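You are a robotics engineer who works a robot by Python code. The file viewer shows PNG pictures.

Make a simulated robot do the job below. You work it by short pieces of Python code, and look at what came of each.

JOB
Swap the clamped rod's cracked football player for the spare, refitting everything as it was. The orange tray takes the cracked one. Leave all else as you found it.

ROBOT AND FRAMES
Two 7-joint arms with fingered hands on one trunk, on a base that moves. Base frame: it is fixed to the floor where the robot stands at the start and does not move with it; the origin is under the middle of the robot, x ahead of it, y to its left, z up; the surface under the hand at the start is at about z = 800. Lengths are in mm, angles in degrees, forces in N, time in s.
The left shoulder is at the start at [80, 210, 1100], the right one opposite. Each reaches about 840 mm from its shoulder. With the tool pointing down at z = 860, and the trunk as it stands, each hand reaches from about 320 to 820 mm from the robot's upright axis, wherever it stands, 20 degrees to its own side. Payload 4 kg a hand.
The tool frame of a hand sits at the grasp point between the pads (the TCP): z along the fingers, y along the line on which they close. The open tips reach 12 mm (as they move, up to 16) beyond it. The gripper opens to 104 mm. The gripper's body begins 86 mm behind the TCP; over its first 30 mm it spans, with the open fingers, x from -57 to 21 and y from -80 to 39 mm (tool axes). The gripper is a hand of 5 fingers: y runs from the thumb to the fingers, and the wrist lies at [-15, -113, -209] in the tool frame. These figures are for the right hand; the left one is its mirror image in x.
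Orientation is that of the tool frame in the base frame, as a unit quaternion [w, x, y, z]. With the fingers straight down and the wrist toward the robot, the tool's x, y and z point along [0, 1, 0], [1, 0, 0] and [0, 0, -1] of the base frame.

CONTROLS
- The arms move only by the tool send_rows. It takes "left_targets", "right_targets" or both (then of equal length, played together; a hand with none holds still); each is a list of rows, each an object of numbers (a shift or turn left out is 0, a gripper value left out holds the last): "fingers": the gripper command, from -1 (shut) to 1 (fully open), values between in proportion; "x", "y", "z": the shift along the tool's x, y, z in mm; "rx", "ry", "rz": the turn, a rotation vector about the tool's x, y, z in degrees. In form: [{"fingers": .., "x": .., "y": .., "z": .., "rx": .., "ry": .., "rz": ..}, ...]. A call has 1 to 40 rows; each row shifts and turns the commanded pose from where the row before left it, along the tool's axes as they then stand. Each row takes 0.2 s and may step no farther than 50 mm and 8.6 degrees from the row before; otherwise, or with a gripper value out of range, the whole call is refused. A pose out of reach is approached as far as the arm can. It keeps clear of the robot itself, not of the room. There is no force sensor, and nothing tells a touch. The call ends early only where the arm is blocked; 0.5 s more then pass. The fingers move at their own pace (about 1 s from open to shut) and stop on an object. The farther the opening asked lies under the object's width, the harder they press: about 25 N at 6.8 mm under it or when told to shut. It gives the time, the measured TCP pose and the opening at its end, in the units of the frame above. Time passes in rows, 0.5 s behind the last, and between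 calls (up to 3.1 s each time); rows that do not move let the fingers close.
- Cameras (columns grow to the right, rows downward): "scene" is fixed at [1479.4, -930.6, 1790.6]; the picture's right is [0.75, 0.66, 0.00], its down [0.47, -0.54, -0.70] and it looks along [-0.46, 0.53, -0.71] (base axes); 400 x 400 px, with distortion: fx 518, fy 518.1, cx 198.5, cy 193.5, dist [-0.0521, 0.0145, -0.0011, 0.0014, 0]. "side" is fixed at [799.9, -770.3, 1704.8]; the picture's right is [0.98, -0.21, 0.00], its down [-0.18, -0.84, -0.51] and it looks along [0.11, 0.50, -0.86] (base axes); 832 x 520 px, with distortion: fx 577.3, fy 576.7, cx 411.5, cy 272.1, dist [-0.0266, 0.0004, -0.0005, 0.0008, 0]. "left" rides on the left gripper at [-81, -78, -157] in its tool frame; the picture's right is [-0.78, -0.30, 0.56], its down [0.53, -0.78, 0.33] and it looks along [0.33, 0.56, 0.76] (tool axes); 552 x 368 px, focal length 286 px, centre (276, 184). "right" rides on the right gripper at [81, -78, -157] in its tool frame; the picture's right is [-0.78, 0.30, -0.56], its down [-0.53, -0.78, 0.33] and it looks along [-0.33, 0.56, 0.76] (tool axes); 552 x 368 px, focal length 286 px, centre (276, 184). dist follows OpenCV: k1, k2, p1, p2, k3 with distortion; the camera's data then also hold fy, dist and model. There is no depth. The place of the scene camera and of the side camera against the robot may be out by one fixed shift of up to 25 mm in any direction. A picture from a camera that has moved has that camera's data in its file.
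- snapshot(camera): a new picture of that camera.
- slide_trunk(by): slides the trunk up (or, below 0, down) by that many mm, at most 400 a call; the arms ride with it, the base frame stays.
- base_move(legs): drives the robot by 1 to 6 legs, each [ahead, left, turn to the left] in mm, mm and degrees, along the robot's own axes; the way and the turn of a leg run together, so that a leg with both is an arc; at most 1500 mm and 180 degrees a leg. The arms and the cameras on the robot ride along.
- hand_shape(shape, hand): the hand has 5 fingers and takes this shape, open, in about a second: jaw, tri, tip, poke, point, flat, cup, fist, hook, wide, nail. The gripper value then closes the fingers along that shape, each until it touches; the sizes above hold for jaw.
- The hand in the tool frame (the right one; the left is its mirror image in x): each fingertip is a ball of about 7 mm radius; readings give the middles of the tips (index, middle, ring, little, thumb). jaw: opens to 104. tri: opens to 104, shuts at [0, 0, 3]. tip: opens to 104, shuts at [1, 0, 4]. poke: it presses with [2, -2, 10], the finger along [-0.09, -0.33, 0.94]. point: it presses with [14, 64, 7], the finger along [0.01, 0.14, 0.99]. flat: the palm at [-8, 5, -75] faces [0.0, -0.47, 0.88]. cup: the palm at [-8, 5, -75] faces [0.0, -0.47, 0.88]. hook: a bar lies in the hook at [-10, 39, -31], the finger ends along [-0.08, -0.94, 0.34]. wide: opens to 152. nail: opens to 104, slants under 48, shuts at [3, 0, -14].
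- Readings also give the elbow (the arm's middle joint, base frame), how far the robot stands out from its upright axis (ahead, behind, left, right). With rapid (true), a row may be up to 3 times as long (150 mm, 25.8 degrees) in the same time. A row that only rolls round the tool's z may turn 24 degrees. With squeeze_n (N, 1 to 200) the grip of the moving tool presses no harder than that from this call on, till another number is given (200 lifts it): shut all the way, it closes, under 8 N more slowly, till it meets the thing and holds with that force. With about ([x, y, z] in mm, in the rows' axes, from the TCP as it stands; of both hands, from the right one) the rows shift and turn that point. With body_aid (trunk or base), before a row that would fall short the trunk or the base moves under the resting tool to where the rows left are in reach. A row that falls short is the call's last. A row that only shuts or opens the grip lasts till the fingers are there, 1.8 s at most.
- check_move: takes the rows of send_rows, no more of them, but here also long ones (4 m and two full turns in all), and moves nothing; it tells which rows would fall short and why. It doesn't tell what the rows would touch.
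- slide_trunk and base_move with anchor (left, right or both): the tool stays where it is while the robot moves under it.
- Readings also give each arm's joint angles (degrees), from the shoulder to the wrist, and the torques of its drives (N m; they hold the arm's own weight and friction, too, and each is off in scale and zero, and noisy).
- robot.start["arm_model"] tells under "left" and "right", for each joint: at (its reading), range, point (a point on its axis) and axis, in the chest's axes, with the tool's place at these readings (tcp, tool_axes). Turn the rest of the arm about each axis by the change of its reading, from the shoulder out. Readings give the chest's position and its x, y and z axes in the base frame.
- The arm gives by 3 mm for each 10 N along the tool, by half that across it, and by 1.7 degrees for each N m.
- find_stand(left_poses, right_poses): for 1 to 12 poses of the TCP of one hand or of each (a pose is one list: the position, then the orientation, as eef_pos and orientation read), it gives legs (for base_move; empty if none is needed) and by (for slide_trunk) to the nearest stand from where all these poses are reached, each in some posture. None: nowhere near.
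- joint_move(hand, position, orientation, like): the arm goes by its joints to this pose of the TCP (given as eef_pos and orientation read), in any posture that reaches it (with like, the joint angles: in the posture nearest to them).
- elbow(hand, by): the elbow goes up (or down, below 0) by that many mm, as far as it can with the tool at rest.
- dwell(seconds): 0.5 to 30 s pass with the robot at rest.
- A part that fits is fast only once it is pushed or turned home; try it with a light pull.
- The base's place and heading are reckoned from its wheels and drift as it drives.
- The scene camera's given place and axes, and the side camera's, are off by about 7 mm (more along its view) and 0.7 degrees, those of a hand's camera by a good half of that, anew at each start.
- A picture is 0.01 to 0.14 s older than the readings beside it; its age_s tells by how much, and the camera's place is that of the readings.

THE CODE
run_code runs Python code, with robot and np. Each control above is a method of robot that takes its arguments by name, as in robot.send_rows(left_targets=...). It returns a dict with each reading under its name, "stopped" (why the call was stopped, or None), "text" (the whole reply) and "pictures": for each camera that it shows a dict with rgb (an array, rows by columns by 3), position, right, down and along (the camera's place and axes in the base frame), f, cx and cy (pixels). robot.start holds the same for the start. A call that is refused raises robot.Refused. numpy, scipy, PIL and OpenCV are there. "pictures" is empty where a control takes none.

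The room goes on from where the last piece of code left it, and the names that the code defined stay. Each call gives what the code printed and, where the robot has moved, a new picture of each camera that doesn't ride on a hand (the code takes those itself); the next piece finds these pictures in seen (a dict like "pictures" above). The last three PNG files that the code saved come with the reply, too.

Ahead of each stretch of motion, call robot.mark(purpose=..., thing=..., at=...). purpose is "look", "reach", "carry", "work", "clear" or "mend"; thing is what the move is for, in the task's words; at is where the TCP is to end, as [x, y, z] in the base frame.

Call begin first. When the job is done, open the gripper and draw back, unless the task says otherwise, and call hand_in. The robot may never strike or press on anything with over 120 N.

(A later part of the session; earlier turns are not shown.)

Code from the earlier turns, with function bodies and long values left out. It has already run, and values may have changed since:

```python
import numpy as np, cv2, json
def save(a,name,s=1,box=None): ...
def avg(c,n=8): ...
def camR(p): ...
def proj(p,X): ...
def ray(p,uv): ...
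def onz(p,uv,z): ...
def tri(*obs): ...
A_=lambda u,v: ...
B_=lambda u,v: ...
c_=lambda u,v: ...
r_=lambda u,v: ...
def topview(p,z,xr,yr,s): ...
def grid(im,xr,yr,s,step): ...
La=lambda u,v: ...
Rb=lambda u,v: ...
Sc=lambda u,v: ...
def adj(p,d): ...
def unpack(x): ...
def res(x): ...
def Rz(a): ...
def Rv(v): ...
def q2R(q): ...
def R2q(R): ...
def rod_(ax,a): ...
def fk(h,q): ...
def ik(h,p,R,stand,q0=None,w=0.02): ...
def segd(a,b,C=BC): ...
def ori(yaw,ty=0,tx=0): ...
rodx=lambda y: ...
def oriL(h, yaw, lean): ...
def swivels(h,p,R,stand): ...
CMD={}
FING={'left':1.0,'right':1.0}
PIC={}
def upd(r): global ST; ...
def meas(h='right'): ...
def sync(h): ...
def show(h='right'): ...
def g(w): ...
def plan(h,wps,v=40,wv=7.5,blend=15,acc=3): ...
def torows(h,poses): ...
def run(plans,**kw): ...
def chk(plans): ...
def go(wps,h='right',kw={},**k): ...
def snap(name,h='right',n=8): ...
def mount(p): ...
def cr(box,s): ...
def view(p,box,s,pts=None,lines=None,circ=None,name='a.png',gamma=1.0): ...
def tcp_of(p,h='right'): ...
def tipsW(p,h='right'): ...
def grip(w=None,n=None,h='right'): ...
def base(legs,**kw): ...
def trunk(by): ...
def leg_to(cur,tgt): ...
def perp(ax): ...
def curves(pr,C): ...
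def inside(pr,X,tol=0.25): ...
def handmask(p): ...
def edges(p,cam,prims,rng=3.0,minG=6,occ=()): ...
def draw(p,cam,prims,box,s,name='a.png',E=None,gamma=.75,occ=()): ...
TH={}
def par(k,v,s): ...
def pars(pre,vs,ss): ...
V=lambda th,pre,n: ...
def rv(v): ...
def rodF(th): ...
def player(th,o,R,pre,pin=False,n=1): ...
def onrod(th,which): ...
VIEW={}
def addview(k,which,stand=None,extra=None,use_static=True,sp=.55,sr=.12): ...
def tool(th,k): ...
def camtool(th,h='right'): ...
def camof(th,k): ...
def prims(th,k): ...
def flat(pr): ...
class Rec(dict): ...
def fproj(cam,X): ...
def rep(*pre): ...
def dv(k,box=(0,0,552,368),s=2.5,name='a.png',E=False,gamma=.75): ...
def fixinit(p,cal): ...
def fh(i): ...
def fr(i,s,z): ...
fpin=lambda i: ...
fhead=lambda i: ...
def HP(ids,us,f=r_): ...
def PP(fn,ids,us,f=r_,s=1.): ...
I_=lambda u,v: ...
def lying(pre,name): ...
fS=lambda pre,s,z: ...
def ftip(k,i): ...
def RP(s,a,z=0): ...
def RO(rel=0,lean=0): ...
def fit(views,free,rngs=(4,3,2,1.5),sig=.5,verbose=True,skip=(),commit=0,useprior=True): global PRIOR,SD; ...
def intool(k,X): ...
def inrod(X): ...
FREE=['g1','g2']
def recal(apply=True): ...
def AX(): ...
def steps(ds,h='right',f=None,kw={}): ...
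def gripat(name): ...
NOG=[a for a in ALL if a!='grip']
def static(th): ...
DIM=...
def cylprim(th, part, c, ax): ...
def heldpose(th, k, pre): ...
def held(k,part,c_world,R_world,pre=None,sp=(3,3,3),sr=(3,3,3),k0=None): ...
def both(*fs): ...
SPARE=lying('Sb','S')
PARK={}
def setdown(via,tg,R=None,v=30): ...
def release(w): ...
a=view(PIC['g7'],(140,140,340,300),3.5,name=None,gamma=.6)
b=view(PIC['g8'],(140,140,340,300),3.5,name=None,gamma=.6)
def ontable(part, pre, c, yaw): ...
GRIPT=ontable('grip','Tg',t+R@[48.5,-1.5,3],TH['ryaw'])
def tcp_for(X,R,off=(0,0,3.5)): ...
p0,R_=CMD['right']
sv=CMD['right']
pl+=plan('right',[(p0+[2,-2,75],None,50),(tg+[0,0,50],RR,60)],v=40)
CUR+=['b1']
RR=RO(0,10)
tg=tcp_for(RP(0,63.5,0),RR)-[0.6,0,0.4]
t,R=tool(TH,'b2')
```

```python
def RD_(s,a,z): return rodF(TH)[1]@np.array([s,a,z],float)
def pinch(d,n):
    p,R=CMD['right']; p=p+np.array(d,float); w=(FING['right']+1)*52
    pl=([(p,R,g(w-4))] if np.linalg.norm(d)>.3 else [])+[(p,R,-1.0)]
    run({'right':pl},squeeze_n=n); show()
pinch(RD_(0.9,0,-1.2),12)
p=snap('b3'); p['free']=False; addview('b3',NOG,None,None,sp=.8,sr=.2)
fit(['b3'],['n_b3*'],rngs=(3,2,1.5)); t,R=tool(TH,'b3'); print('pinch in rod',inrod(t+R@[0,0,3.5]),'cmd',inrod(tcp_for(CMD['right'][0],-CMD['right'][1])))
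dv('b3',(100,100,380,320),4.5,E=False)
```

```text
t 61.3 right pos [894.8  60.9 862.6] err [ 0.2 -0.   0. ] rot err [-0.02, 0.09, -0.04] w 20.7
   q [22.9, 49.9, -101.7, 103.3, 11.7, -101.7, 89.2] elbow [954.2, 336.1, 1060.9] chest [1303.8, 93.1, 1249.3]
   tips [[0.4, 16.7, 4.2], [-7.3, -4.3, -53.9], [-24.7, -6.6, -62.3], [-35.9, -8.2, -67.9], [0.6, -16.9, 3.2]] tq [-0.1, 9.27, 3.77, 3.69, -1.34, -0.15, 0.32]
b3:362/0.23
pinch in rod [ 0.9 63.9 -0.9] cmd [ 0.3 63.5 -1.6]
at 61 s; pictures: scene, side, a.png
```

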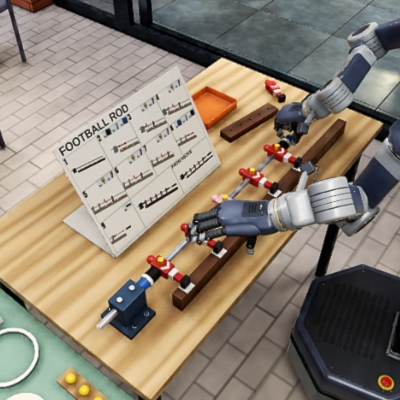

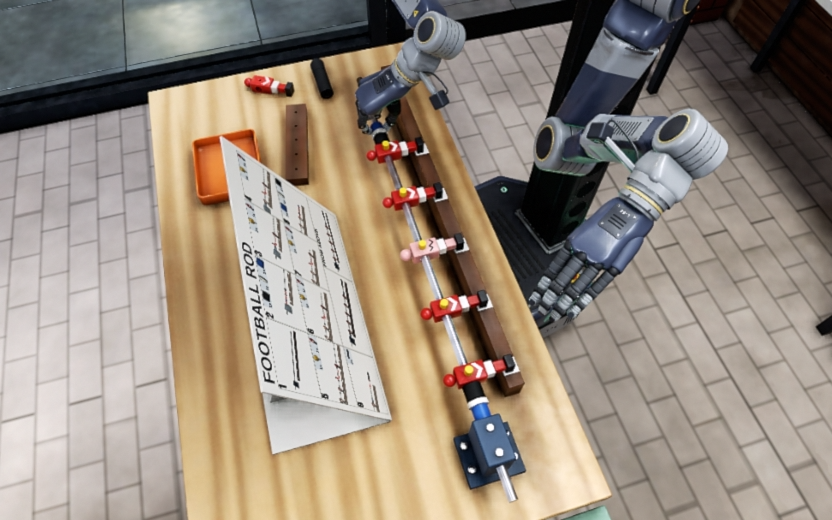

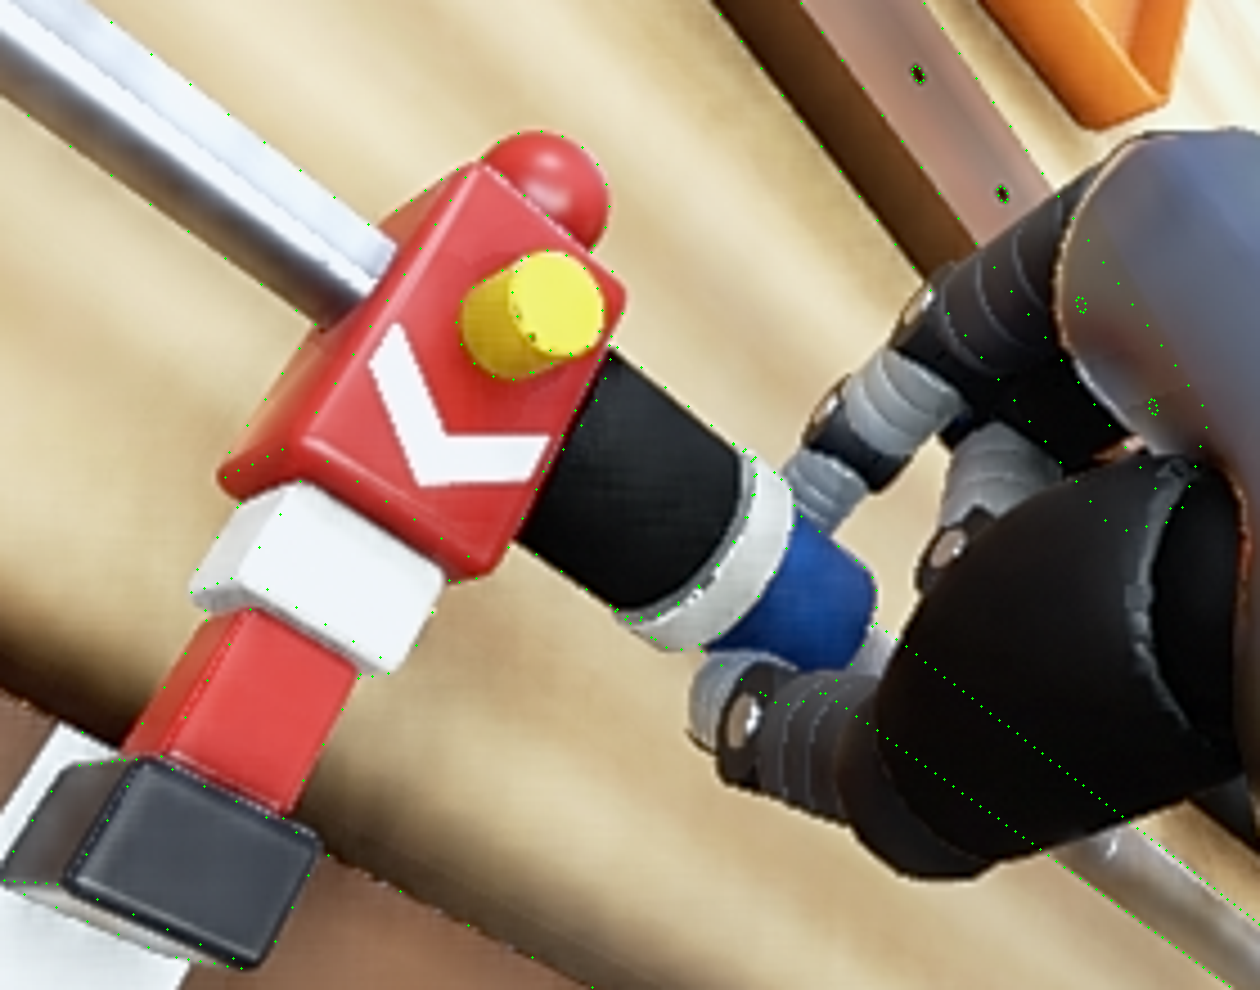

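```python
_snap0=snap
def snap(name,h='right',n=8):
    for i in range(4): robot.snapshot(camera=h)
    p=_snap0(name,h,n)
    if h=='left': p['hand']='left'
    return p
robot.mark(purpose='work',thing='blue spacer: slide it off the rod',at=(CMD['right'][0]+AX()*177).tolist())
go([(CMD['right'][0]+AX()*177,None)],v=20)
ON=[a for a in NOG if a!='blue']
p=snap('b4'); addview('b4',ON); FREE.append('b4')
VIEW['b4']['extra']=both(SPARE,GRIPT,held('b4','blue',RP(0,TH['w1']),rodF(TH)[1],k0='b3'))
fit(['b4'],['n_b4*','h_b4*'],rngs=(4,3,2,1.5,1.5)); rep('h_b4*','n_b4*')
c,Rp=heldpose(TH,'b4','h_b4_'); print('mouth in rod',inrod(c),'tcp',inrod(tool(TH,'b4')[0]),'cmd',inrod(CMD['right'][0]),'before, in tool',intool('b3',RP(0,TH['w1'])))
dv('b4',(160,140,360,310),6,gamma=.7)
```

```text
t 64.0 right pos [889.7 238.4 864.9] err [0.6 0.6 2.3] rot err [-0.03, 0.25, -0.02] w 21.5
   q [66.9, 65.5, -128.1, 122.3, 8.9, -81.1, 86.2] elbow [1030.5, 511.7, 1134.0] chest [1303.0, 94.6, 1249.0]
   tips [[0.6, 18.1, 4.7], [-8.0, -3.5, -57.4], [-24.2, -4.2, -66.4], [-36.9, -4.4, -70.9], [-0.1, -15.5, 3.1]] tq [0.47, 8.37, 2.8, 4.47, -0.7, -0.12, 0.23]
b4:398/0.12
n_b4_0=0.01(0.06) n_b4_1=-0.01(0.12) n_b4_2=0.17(0.10) n_b4_3=0.01(0.05) n_b4_4=0.03(0.03) n_b4_5=0.01(0.03) h_b4_0=10.39(0.41) h_b4_1=3.28(0.42) h_b4_2=3.23(0.85) h_b4_3=0.74(0.77) h_b4_4=0.00(3.00) h_b4_5=3.43(0.67)
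mouth in rod [ -2.8 230.3  -1.6] tcp [  0.5 240.    3.4] cmd [  0.3 239.9   1.8] before, in tool [12.   0.9  0.5]
at 64 s; pictures: scene, side, a.png
```

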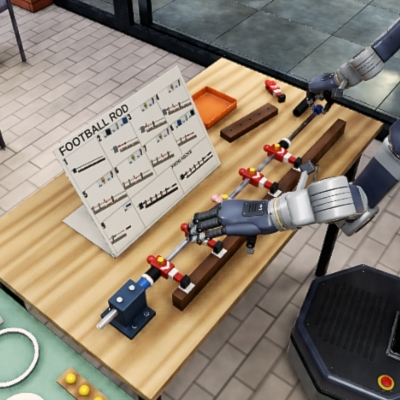

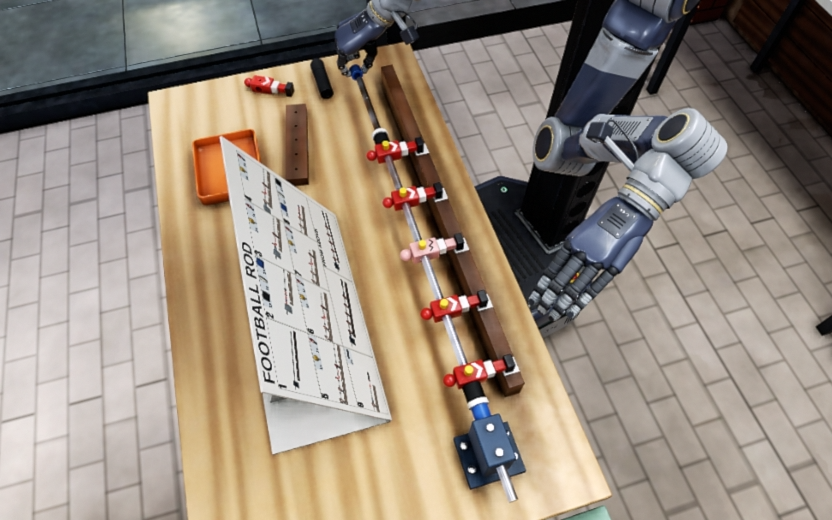

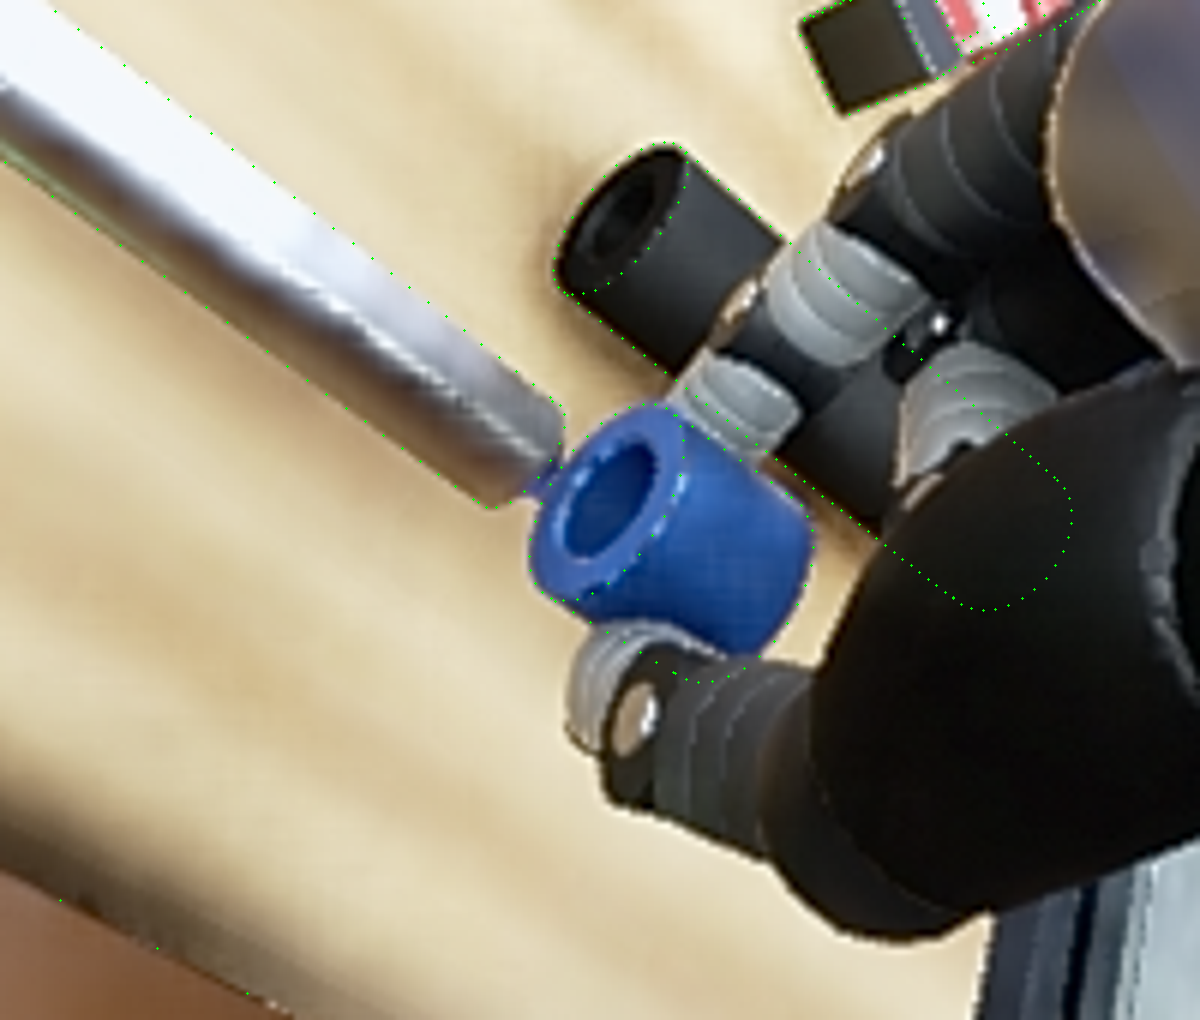

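```python
p0=CMD['right'][0].copy(); tg=np.array([811,192,p0[2]-46.8])
robot.mark(purpose='carry',thing='blue spacer',at=tg.tolist())
setdown([([835,p0[1]+2,p0[2]],None),(tg+[3,6,30],None)],tg)
p=snap('b5'); p['free']=False; PARK['blue']=[CMD['right'][0].copy(),CMD['right'][1].copy()]
release(36)
p=snap('b6')
a=view(PIC['b5'],(200,160,340,290),5,name=None,gamma=.7); b=view(PIC['b6'],(200,160,340,290),5,name=None,gamma=.7); save(np.hstack([a,b]),'a.png')
```

```text
t 66.2 right pos [811.5 191.4 817. ] err [ 0.5 -0.6  1.2] rot err [-0.03, 0.25, -0.02] w 22.3
   q [51.8, 59.5, -118.1, 100.3, 12.9, -74.1, 82.8] elbow [984.5, 459.5, 1107.0] chest [1303.1, 94.7, 1250.5]
   tips [[0.6, 18.1, 4.7], [-8.0, -3.5, -57.4], [-24.2, -4.2, -66.4], [-36.9, -4.4, -70.9], [1.2, -16.1, 2.7]] tq [-0.23, 8.4, 3.54, 3.39, -0.86, -0.04, 0.31]
t 68.1 right pos [811.5 191.4 817.1] err [ 0.5 -0.6  1.3] rot err [-0.03, 0.25, -0.02] w 36.8
   q [51.8, 59.5, -118.1, 100.3, 12.9, -74.0, 82.8] elbow [984.5, 459.5, 1107.0] chest [1303.1, 94.7, 1250.5]
   tips [[0.6, 25.1, 4.1], [-8.6, -3.6, -48.0], [-25.1, -6.7, -56.6], [-36.1, -9.1, -62.6], [0.6, -25.4, 2.7]] tq [-0.28, 9.07, 3.47, 3.79, -0.78, -0.11, 0.28]
at 68 s; pictures: scene, side, a.png
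```

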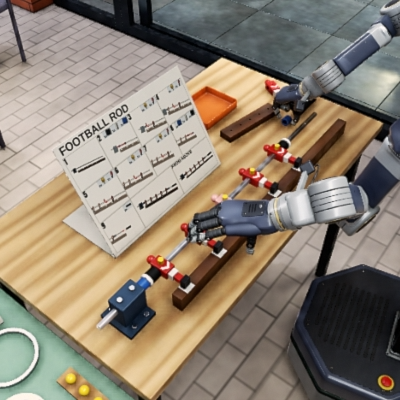

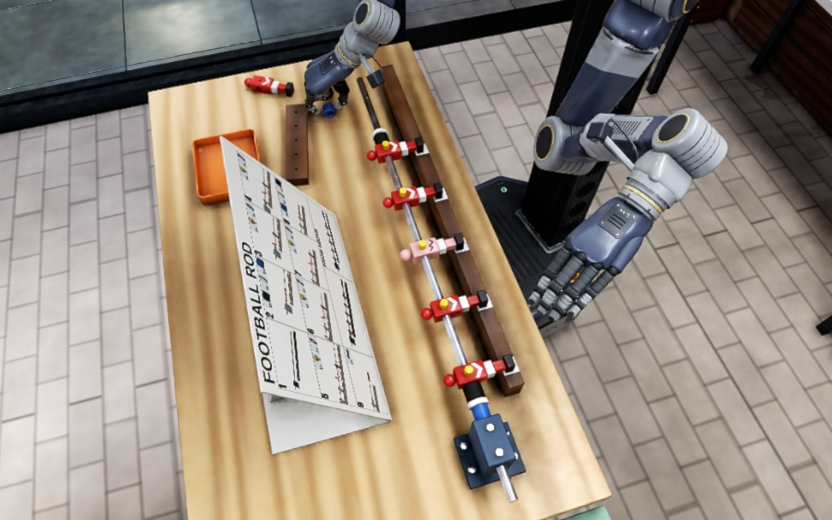

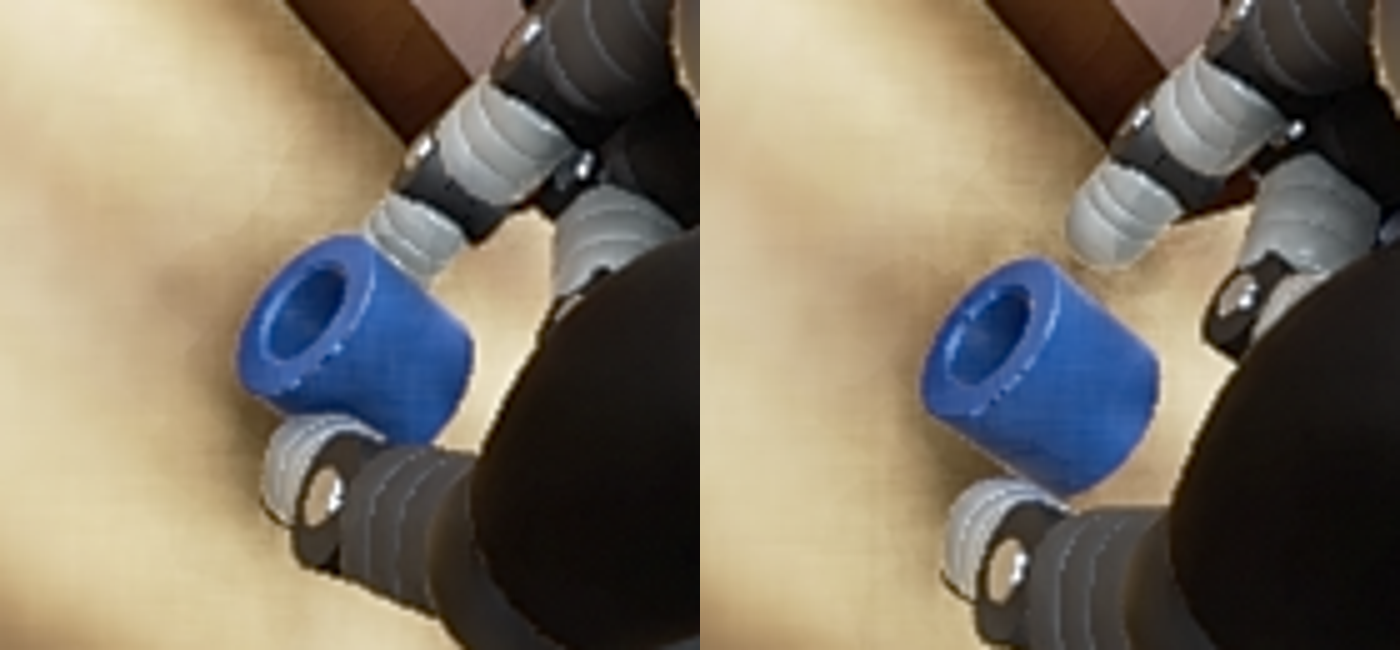

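```python
p=snap('b7'); print('change',np.abs(p['rgb']-PIC['b6']['rgb'])[200:270,230:300].mean())
addview('b7',ON); FREE.append('b7')
t,R=tool(TH,'b7'); BLUET=ontable('blue','Tb',t+R@[12,-3,1],TH['ryaw']+2); VIEW['b7']['extra']=both(SPARE,GRIPT,BLUET)
fit(['b7'],['n_b7*','Tb*'],rngs=(5,4,3,2,1.5)); rep('Tb*','n_b7*'); dv('b7',(160,140,360,310),5,name='b.png')
if np.abs(p['rgb']-PIC['b6']['rgb'])[200:270,230:300].mean()<4:
    RR=RO(0,10); tg=tcp_for(RP(0,48.2,0),RR)+RD_(0.6,0,-1.0)
    robot.mark(purpose='reach',thing='white washer',at=tg.tolist())
    p0,R_=CMD['right']
    go([(p0+[1.5,0,25],None,44),(p0+[4,-10,78],None,46),(tg+[0,4,42],RR,46),(tg,RR,44)],v=35)
    p=snap('w4'); addview('w4',ON,None,both(SPARE,GRIPT,BLUET)); FREE.append('w4')
    fit(['w4'],['n_w4*'],rngs=(3,2,1.5)); t,R=tool(TH,'w4'); print('pinch in rod',inrod(t+R@[0,0,3.5])); rep('n_w4*')
    dv('w4',(100,100,380,320),4.5)
```

```text
change 1.3489456
b7:246/0.15
n_b7_0=0.59(0.07) n_b7_1=-0.05(0.14) n_b7_2=0.16(0.16) n_b7_3=-0.07(0.07) n_b7_4=-0.04(0.06) n_b7_5=0.08(0.03) Tb0=812.29(0.32) Tb1=180.98(0.41) Tb2=1.16(0.58) Tb3=-2.03(0.55)
t 70.5 right pos [894.4  44.  863.8] err [-0.9 -1.6  0.6] rot err [0.14, 0.26, -0.1] w 45.0
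   q [17.1, 55.6, -103.0, 100.8, 18.3, -100.9, 95.4] elbow [929.1, 317.5, 1085.0] chest [1303.0, 92.7, 1250.0]
   tips [[-0.2, 28.9, 4.4], [-8.7, -4.1, -47.4], [-24.8, -7.3, -56.4], [-36.2, -8.5, -62.5], [0.4, -30.0, 2.9]] tq [-0.15, 8.65, 3.03, 3.75, -0.86, -0.25, 0.24]
w4:387/0.28
pinch in rod [ 0.8 47.1  0.3]
n_w4_0=1.02(0.04) n_w4_1=-0.31(0.04) n_w4_2=0.43(0.08) n_w4_3=-0.12(0.05) n_w4_4=0.06(0.03) n_w4_5=0.06(0.02)
at 71 s; pictures: scene, side, b.png, a.png
```

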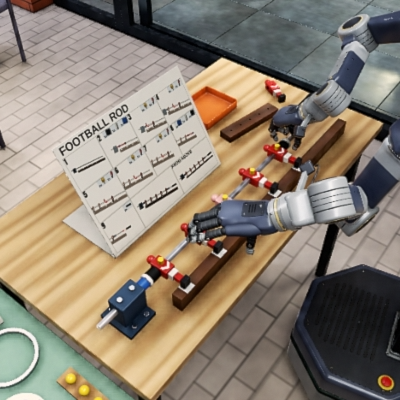

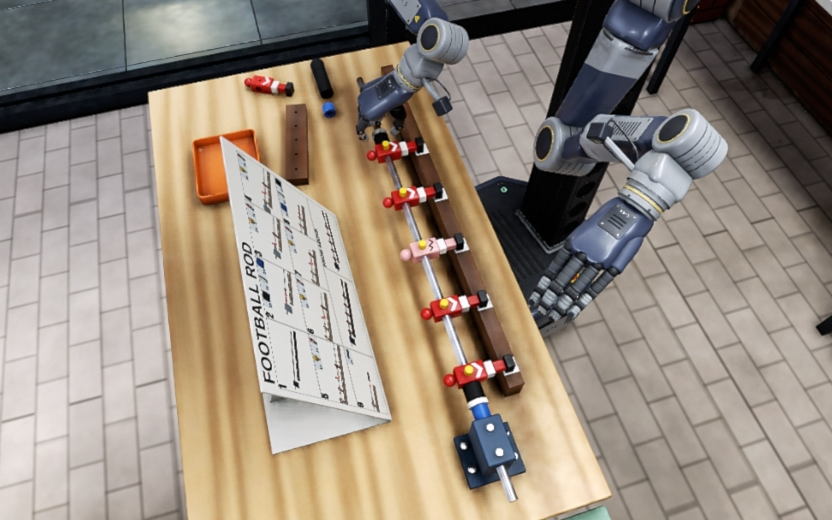

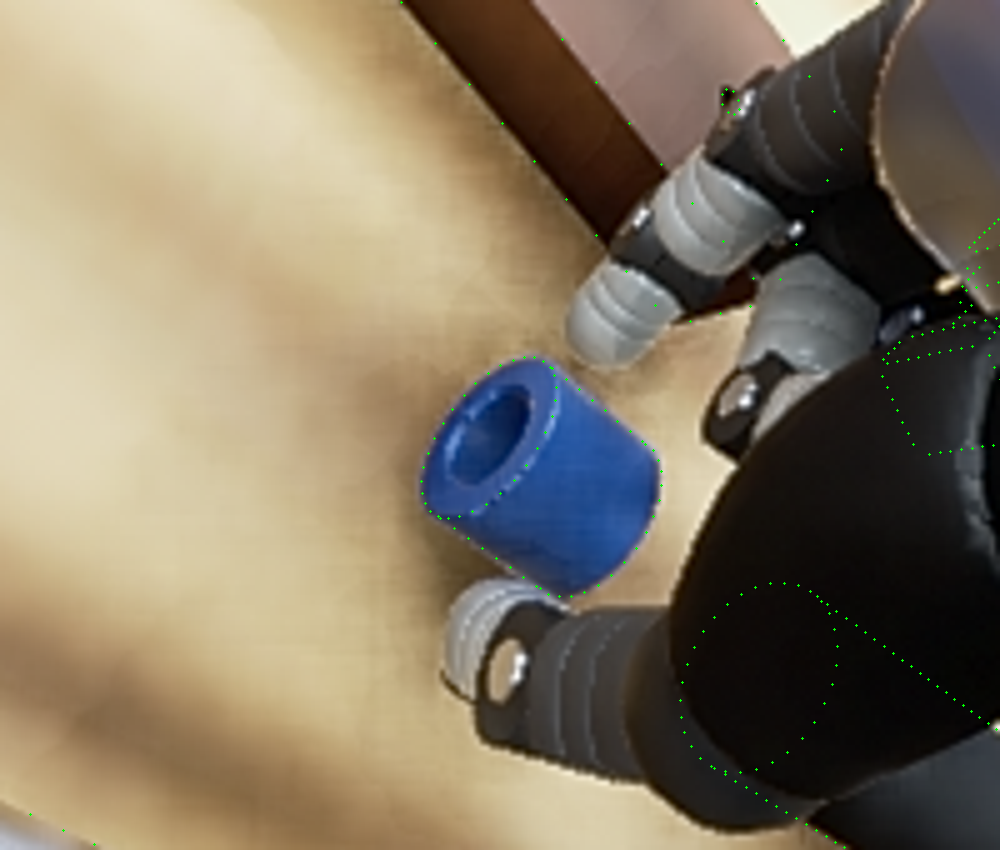

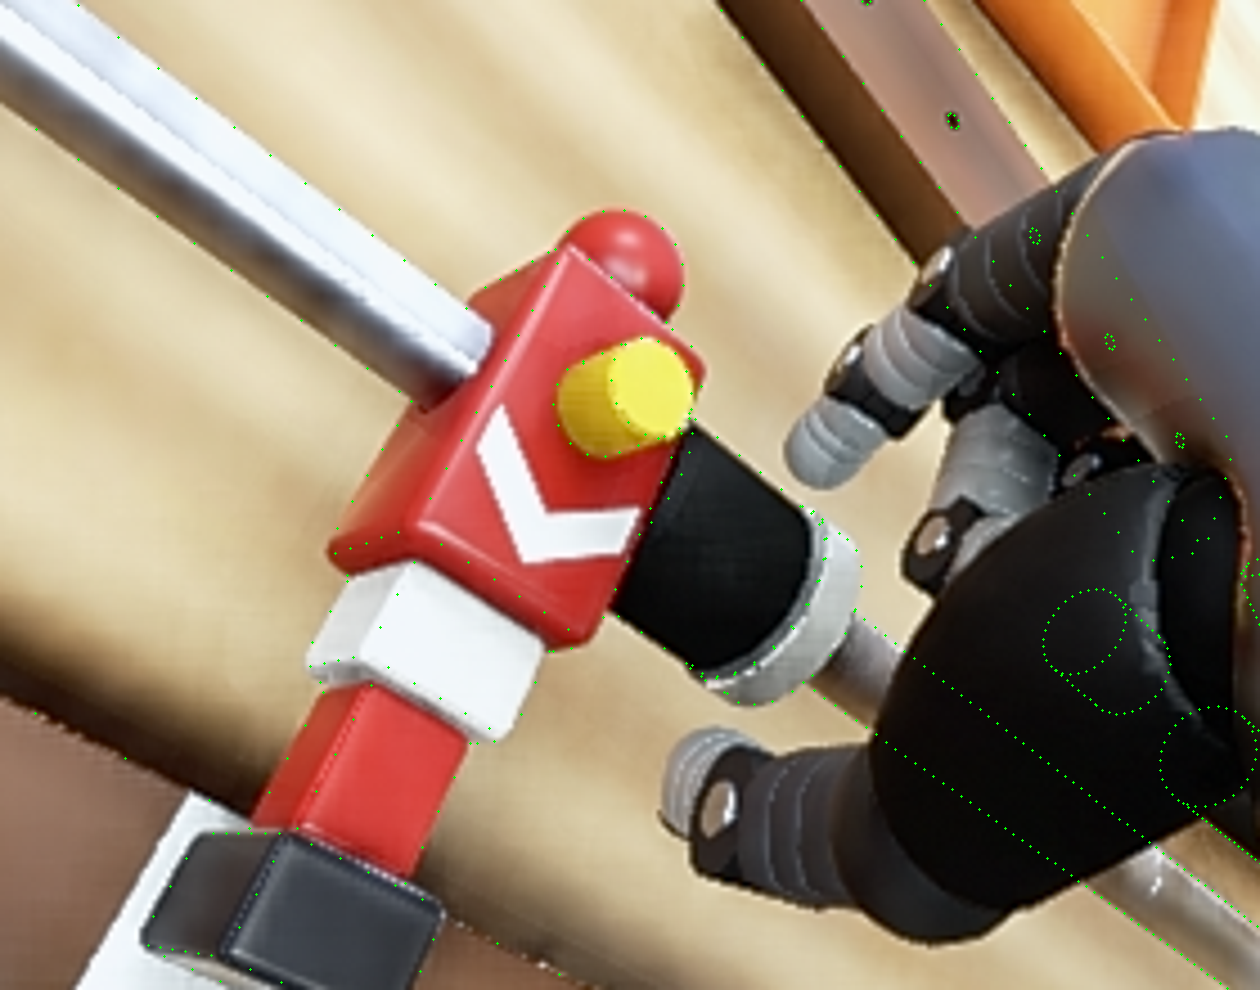

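```python
pinch(RD_(0.1,0.8,-0.8),10)
p=snap('w5'); p['free']=False; addview('w5',ON,None,None,sp=.8,sr=.2)
fit(['w5'],['n_w5*'],rngs=(3,2,1.5)); t,R=tool(TH,'w5'); print('pinch in rod',inrod(t+R@[0,0,3.5]),'cmd',inrod(tcp_for(CMD['right'][0],-CMD['right'][1])))
robot.mark(purpose='work',thing='white washer: slide it off the rod',at=(CMD['right'][0]+AX()*188).tolist())
view(p,(180,140,360,300),5,name='a.png',gamma=.7)
```

```text
t 72.4 right pos [895.5  44.4 863.9] err [ 0.1 -2.   1.5] rot err [0.06, 0.17, 0.05] w 28.6
   q [17.3, 55.5, -103.2, 100.9, 18.2, -100.7, 95.3] elbow [931.1, 317.4, 1082.9] chest [1303.1, 92.8, 1249.9]
   tips [[1.0, 20.5, 4.0], [-8.5, -3.8, -53.3], [-24.9, -6.6, -61.2], [-35.6, -7.5, -67.6], [0.5, -19.9, 2.7]] tq [-0.16, 9.01, 3.56, 3.46, -0.85, -0.31, 0.28]
w5:350/0.21
pinch in rod [ 1.  47.9 -0.9] cmd [ 0.7 49.  -1.8]
at 72 s; pictures: scene, side, a.png
```

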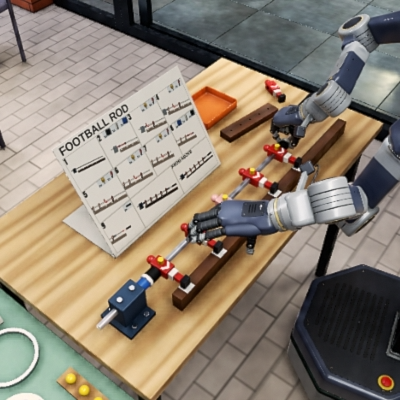

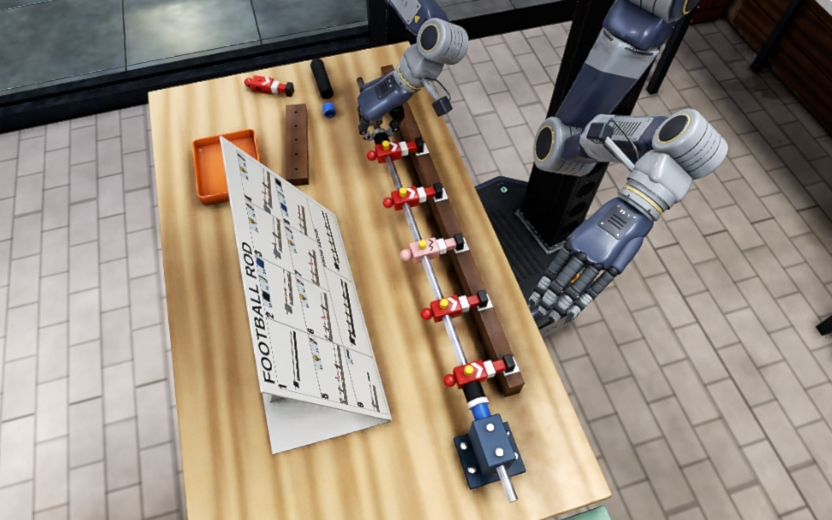

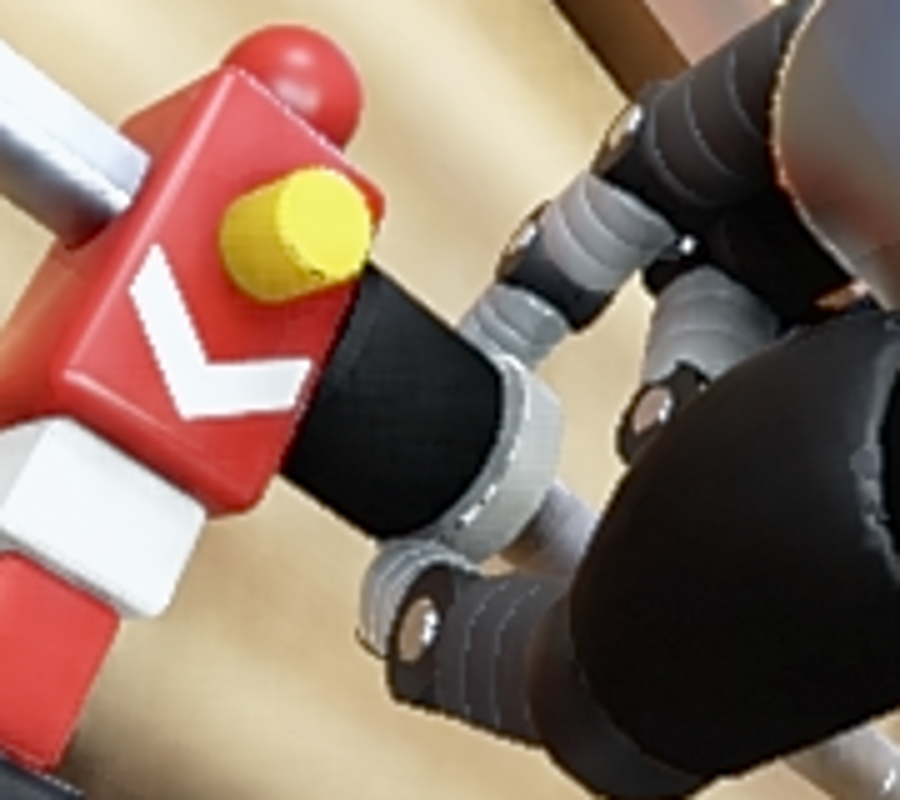

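```python
go([(CMD['right'][0]+AX()*158,None)],v=20)
ON=[a for a in ON if a!='white']
def inhand(k,part,c,Rw,k0,extra=(),free=True,rngs=(4,3,2,1.5,1.5),box=(160,140,360,310),sp=(3,3,3),sr=(5,5,5),name='a.png'):
    p=snap(k); p['free']=free; addview(k,ON,sp=.55 if free else .9,sr=.12 if free else .25)
    if free: FREE.append(k)
    VIEW[k]['extra']=both(*extra,held(k,part,c,Rw,k0=k0,sp=sp,sr=sr))
    fit([k],['n_%s_*'%k,'h_%s_*'%k],rngs=rngs); rep('h_%s_*'%k,'n_%s_*'%k)
    c,Rp=heldpose(TH,k,'h_%s_'%k); print('part in rod',inrod(c),'axis',np.round(np.degrees(rodF(TH)[1].T@Rp[:,1]),1)[[0,2]],'tcp',inrod(tool(TH,k)[0]),'cmd',inrod(CMD['right'][0]))
    dv(k,box,6,gamma=.7,name=name)
inhand('w6','white',RP(0,TH['k1']+.6),rodF(TH)[1],'w5',(SPARE,GRIPT,BLUET),free=False)
```

```text
t 74.7 right pos [893.8 204.3 861.6] err [ 3.2 -0.  -0.8] rot err [-0.11, 0.17, -0.03] w 28.6
   q [55.4, 66.1, -126.8, 120.3, 12.1, -85.7, 93.8] elbow [982.3, 481.3, 1140.8] chest [1303.1, 93.9, 1249.6]
   tips [[1.0, 20.5, 4.0], [-9.4, -2.8, -57.4], [-24.8, -4.3, -64.9], [-37.2, -4.6, -70.9], [0.5, -19.9, 2.7]] tq [-0.54, 7.55, 2.71, 3.78, -0.43, -0.37, 0.15]
w6:348/0.14
n_w6_0=-1.46(0.07) n_w6_1=0.74(0.18) n_w6_2=0.80(0.12) n_w6_3=-0.12(0.08) n_w6_4=-0.05(0.03) n_w6_5=0.10(0.05) h_w6_0=5.94(0.89) h_w6_1=-0.10(0.90) h_w6_2=-2.14(1.55) h_w6_3=-0.28(1.19) h_w6_4=0.00(5.00) h_w6_5=1.09(1.81)
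part in rod [  2.3 201.6   2.9] axis [-1.1 -0.4] tcp [  2.2 207.8   1.8] cmd [  0.7 206.4   1.6]
at 75 s; pictures: scene, side, a.png
```

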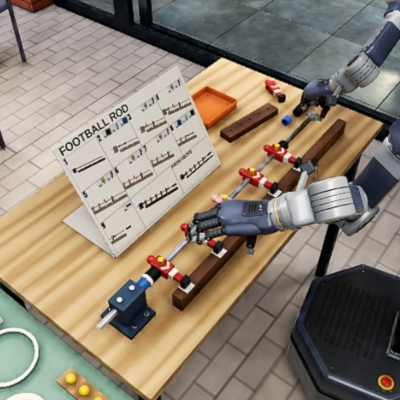

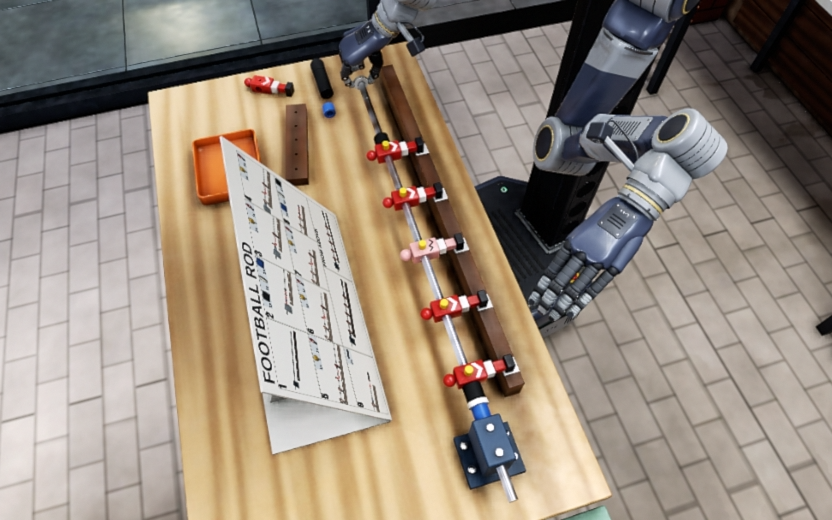

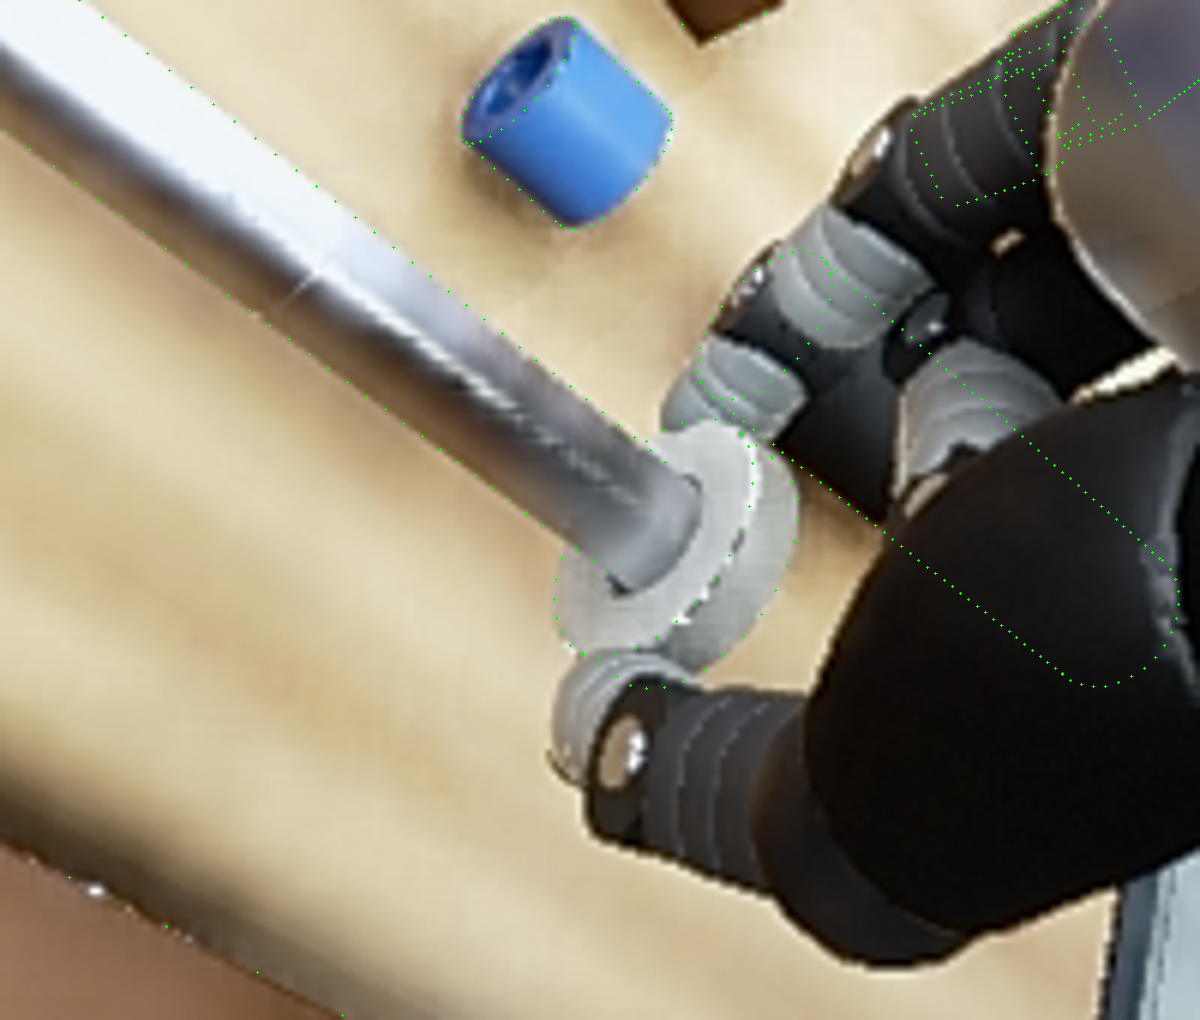

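```python
p0=CMD['right'][0].copy(); tg=np.array([808,143,p0[2]-44.4]); e=p0+AX()*30
robot.mark(purpose='carry',thing='white washer',at=tg.tolist())
pl=plan('right',[(e,None)],v=12)
run({'right':pl}); show()
inhand('w7','white',RP(0,TH['k1']+.6),rodF(TH)[1],'w5',(SPARE,GRIPT,BLUET),name='b.png')
setdown([([838,e[1]+2,e[2]+3],None),([812,200,e[2]+5],None),(tg+[1,2,36],None)],tg)
p=snap('w8'); p['free']=False; PARK['white']=[CMD['right'][0].copy(),CMD['right'][1].copy()]
view(p,(180,140,360,300),5,name='a.png',gamma=.7)
```

```text
t 76.0 right pos [890.1 234.8 862.6] err [0.5 0.5 0.2] rot err [-0.11, 0.17, -0.03] w 28.6
   q [61.9, 69.7, -129.8, 121.9, 11.2, -80.4, 92.6] elbow [1002.3, 503.9, 1160.7] chest [1303.2, 94.1, 1249.6]
   tips [[1.0, 20.5, 4.0], [-9.4, -2.8, -57.4], [-24.8, -4.3, -64.9], [-37.2, -4.6, -70.9], [0.5, -19.9, 2.7]] tq [-0.38, 8.16, 3.08, 4.12, -0.75, -0.23, 0.27]
w7:440/0.11
n_w7_0=-0.53(0.06) n_w7_1=-0.06(0.11) n_w7_2=0.36(0.10) n_w7_3=-0.02(0.05) n_w7_4=0.09(0.03) n_w7_5=0.04(0.03) h_w7_0=5.65(0.75) h_w7_1=0.09(0.82) h_w7_2=-1.62(1.41) h_w7_3=-1.30(0.84) h_w7_4=0.00(5.00) h_w7_5=0.47(1.06)
part in rod [  0.2 231.1   2.7] axis [-0.5 -1.3] tcp [  0.2 236.9   2.1] cmd [  0.7 236.4   1.6]
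t 78.7 right pos [808.6 143.2 817.9] err [ 0.6  0.2 -0.1] rot err [-0.02, 0.09, -0.04] w 28.2
   q [38.0, 63.5, -116.5, 96.2, 19.3, -77.0, 90.3] elbow [940.2, 410.1, 1121.8] chest [1304.0, 94.0, 1249.7]
   tips [[2.1, 20.1, 3.5], [-9.4, -2.8, -57.4], [-24.5, -4.6, -65.8], [-37.2, -4.6, -70.9], [0.7, -19.8, 4.1]] tq [-0.86, 9.57, 3.95, 2.84, -0.8, -0.17, 0.26]
at 79 s; pictures: scene, side, b.png, a.png
```

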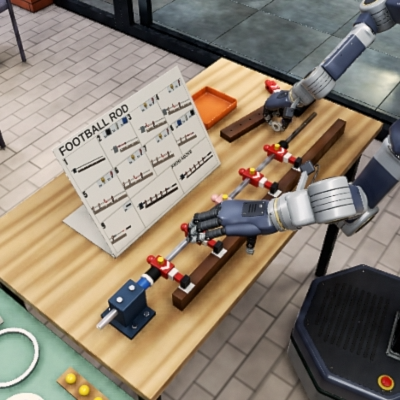

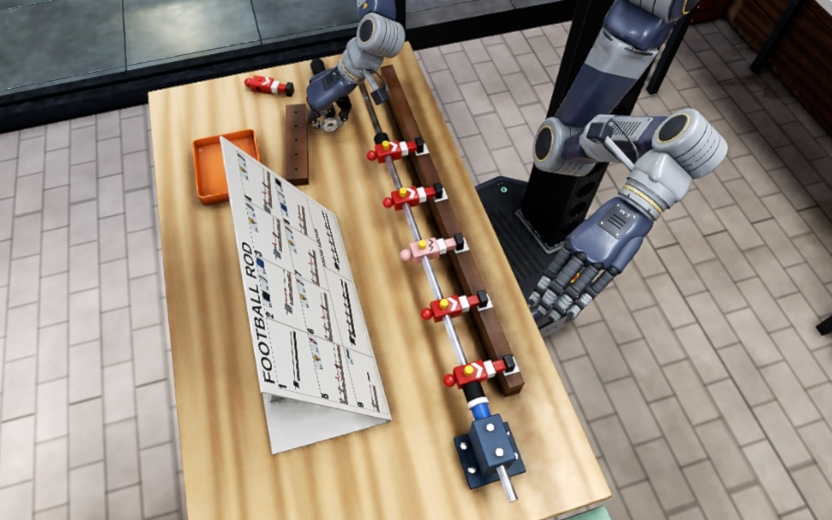

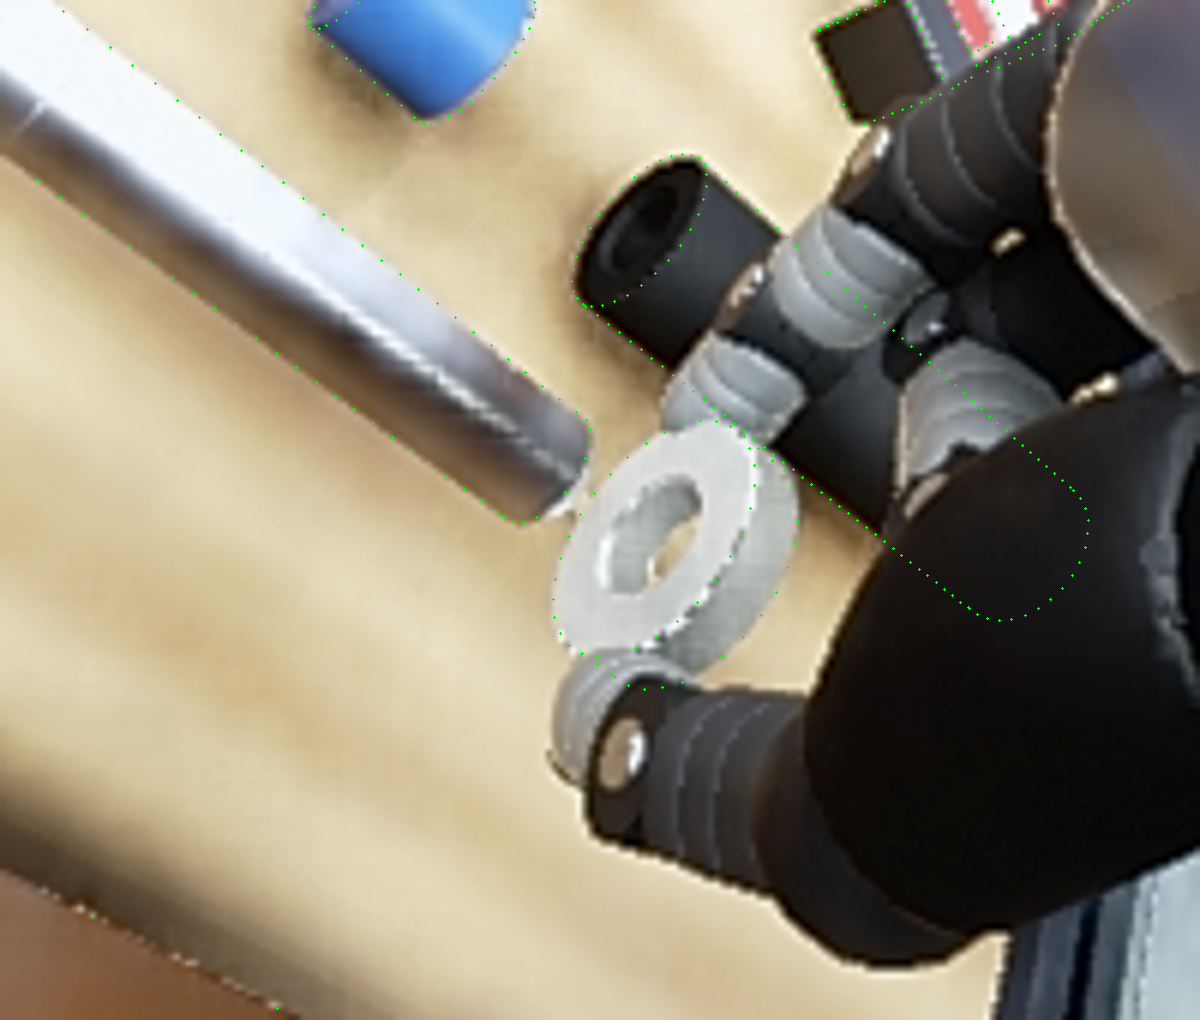

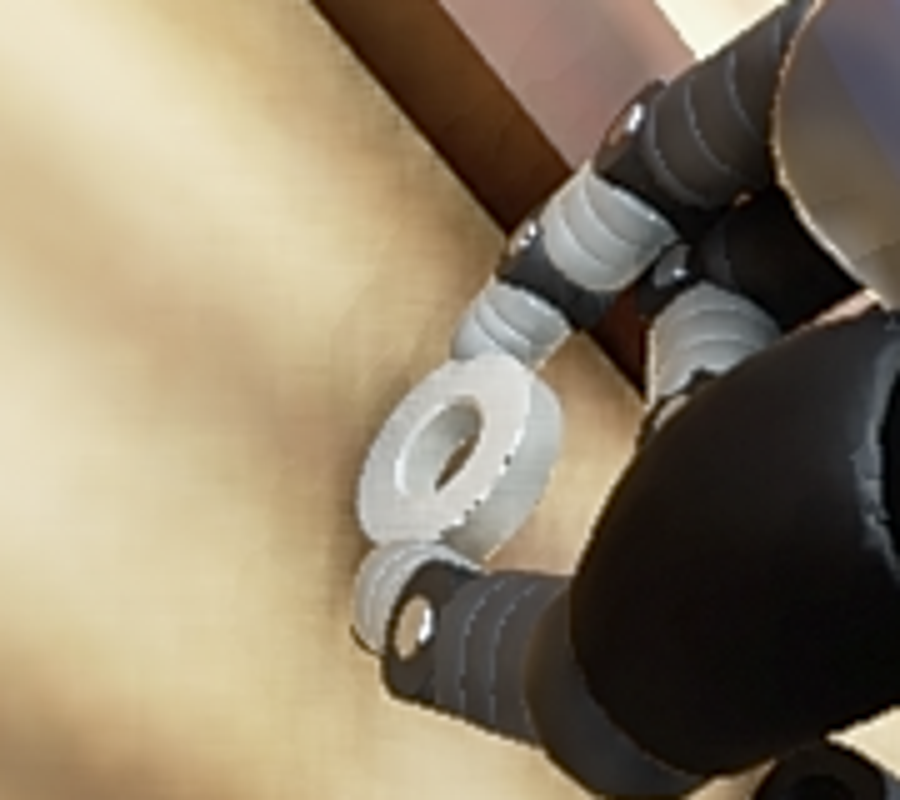

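```python
c,Rp=heldpose(TH,'w7','h_w7_')
inhand('w8','white',c,Rp,'w7',(SPARE,GRIPT,BLUET),free=False,name='b.png')
a=view(PIC['w7'],(230,190,310,270),8,name=None,gamma=1.3); b=view(PIC['w8'],(230,190,310,270),8,name=None,gamma=1.3); save(np.hstack([a,b]),'a.png')
```

```text
w8:222/0.11
n_w8_0=-0.07(0.05) n_w8_1=-0.25(0.06) n_w8_2=1.34(0.12) n_w8_3=-0.12(0.04) n_w8_4=-0.10(0.06) n_w8_5=0.05(0.02) h_w8_0=6.28(0.65) h_w8_1=-0.38(0.75) h_w8_2=-2.34(1.25) h_w8_3=0.05(0.76) h_w8_4=0.00(5.00) h_w8_5=-0.44(1.00)
part in rod [-83.  141.2 -39.9] axis [ 0.  -1.2] tcp [-83.4 147.8 -41.2] cmd [-83.7 147.6 -42.7]
at 79 s; pictures: b.png, a.png
```

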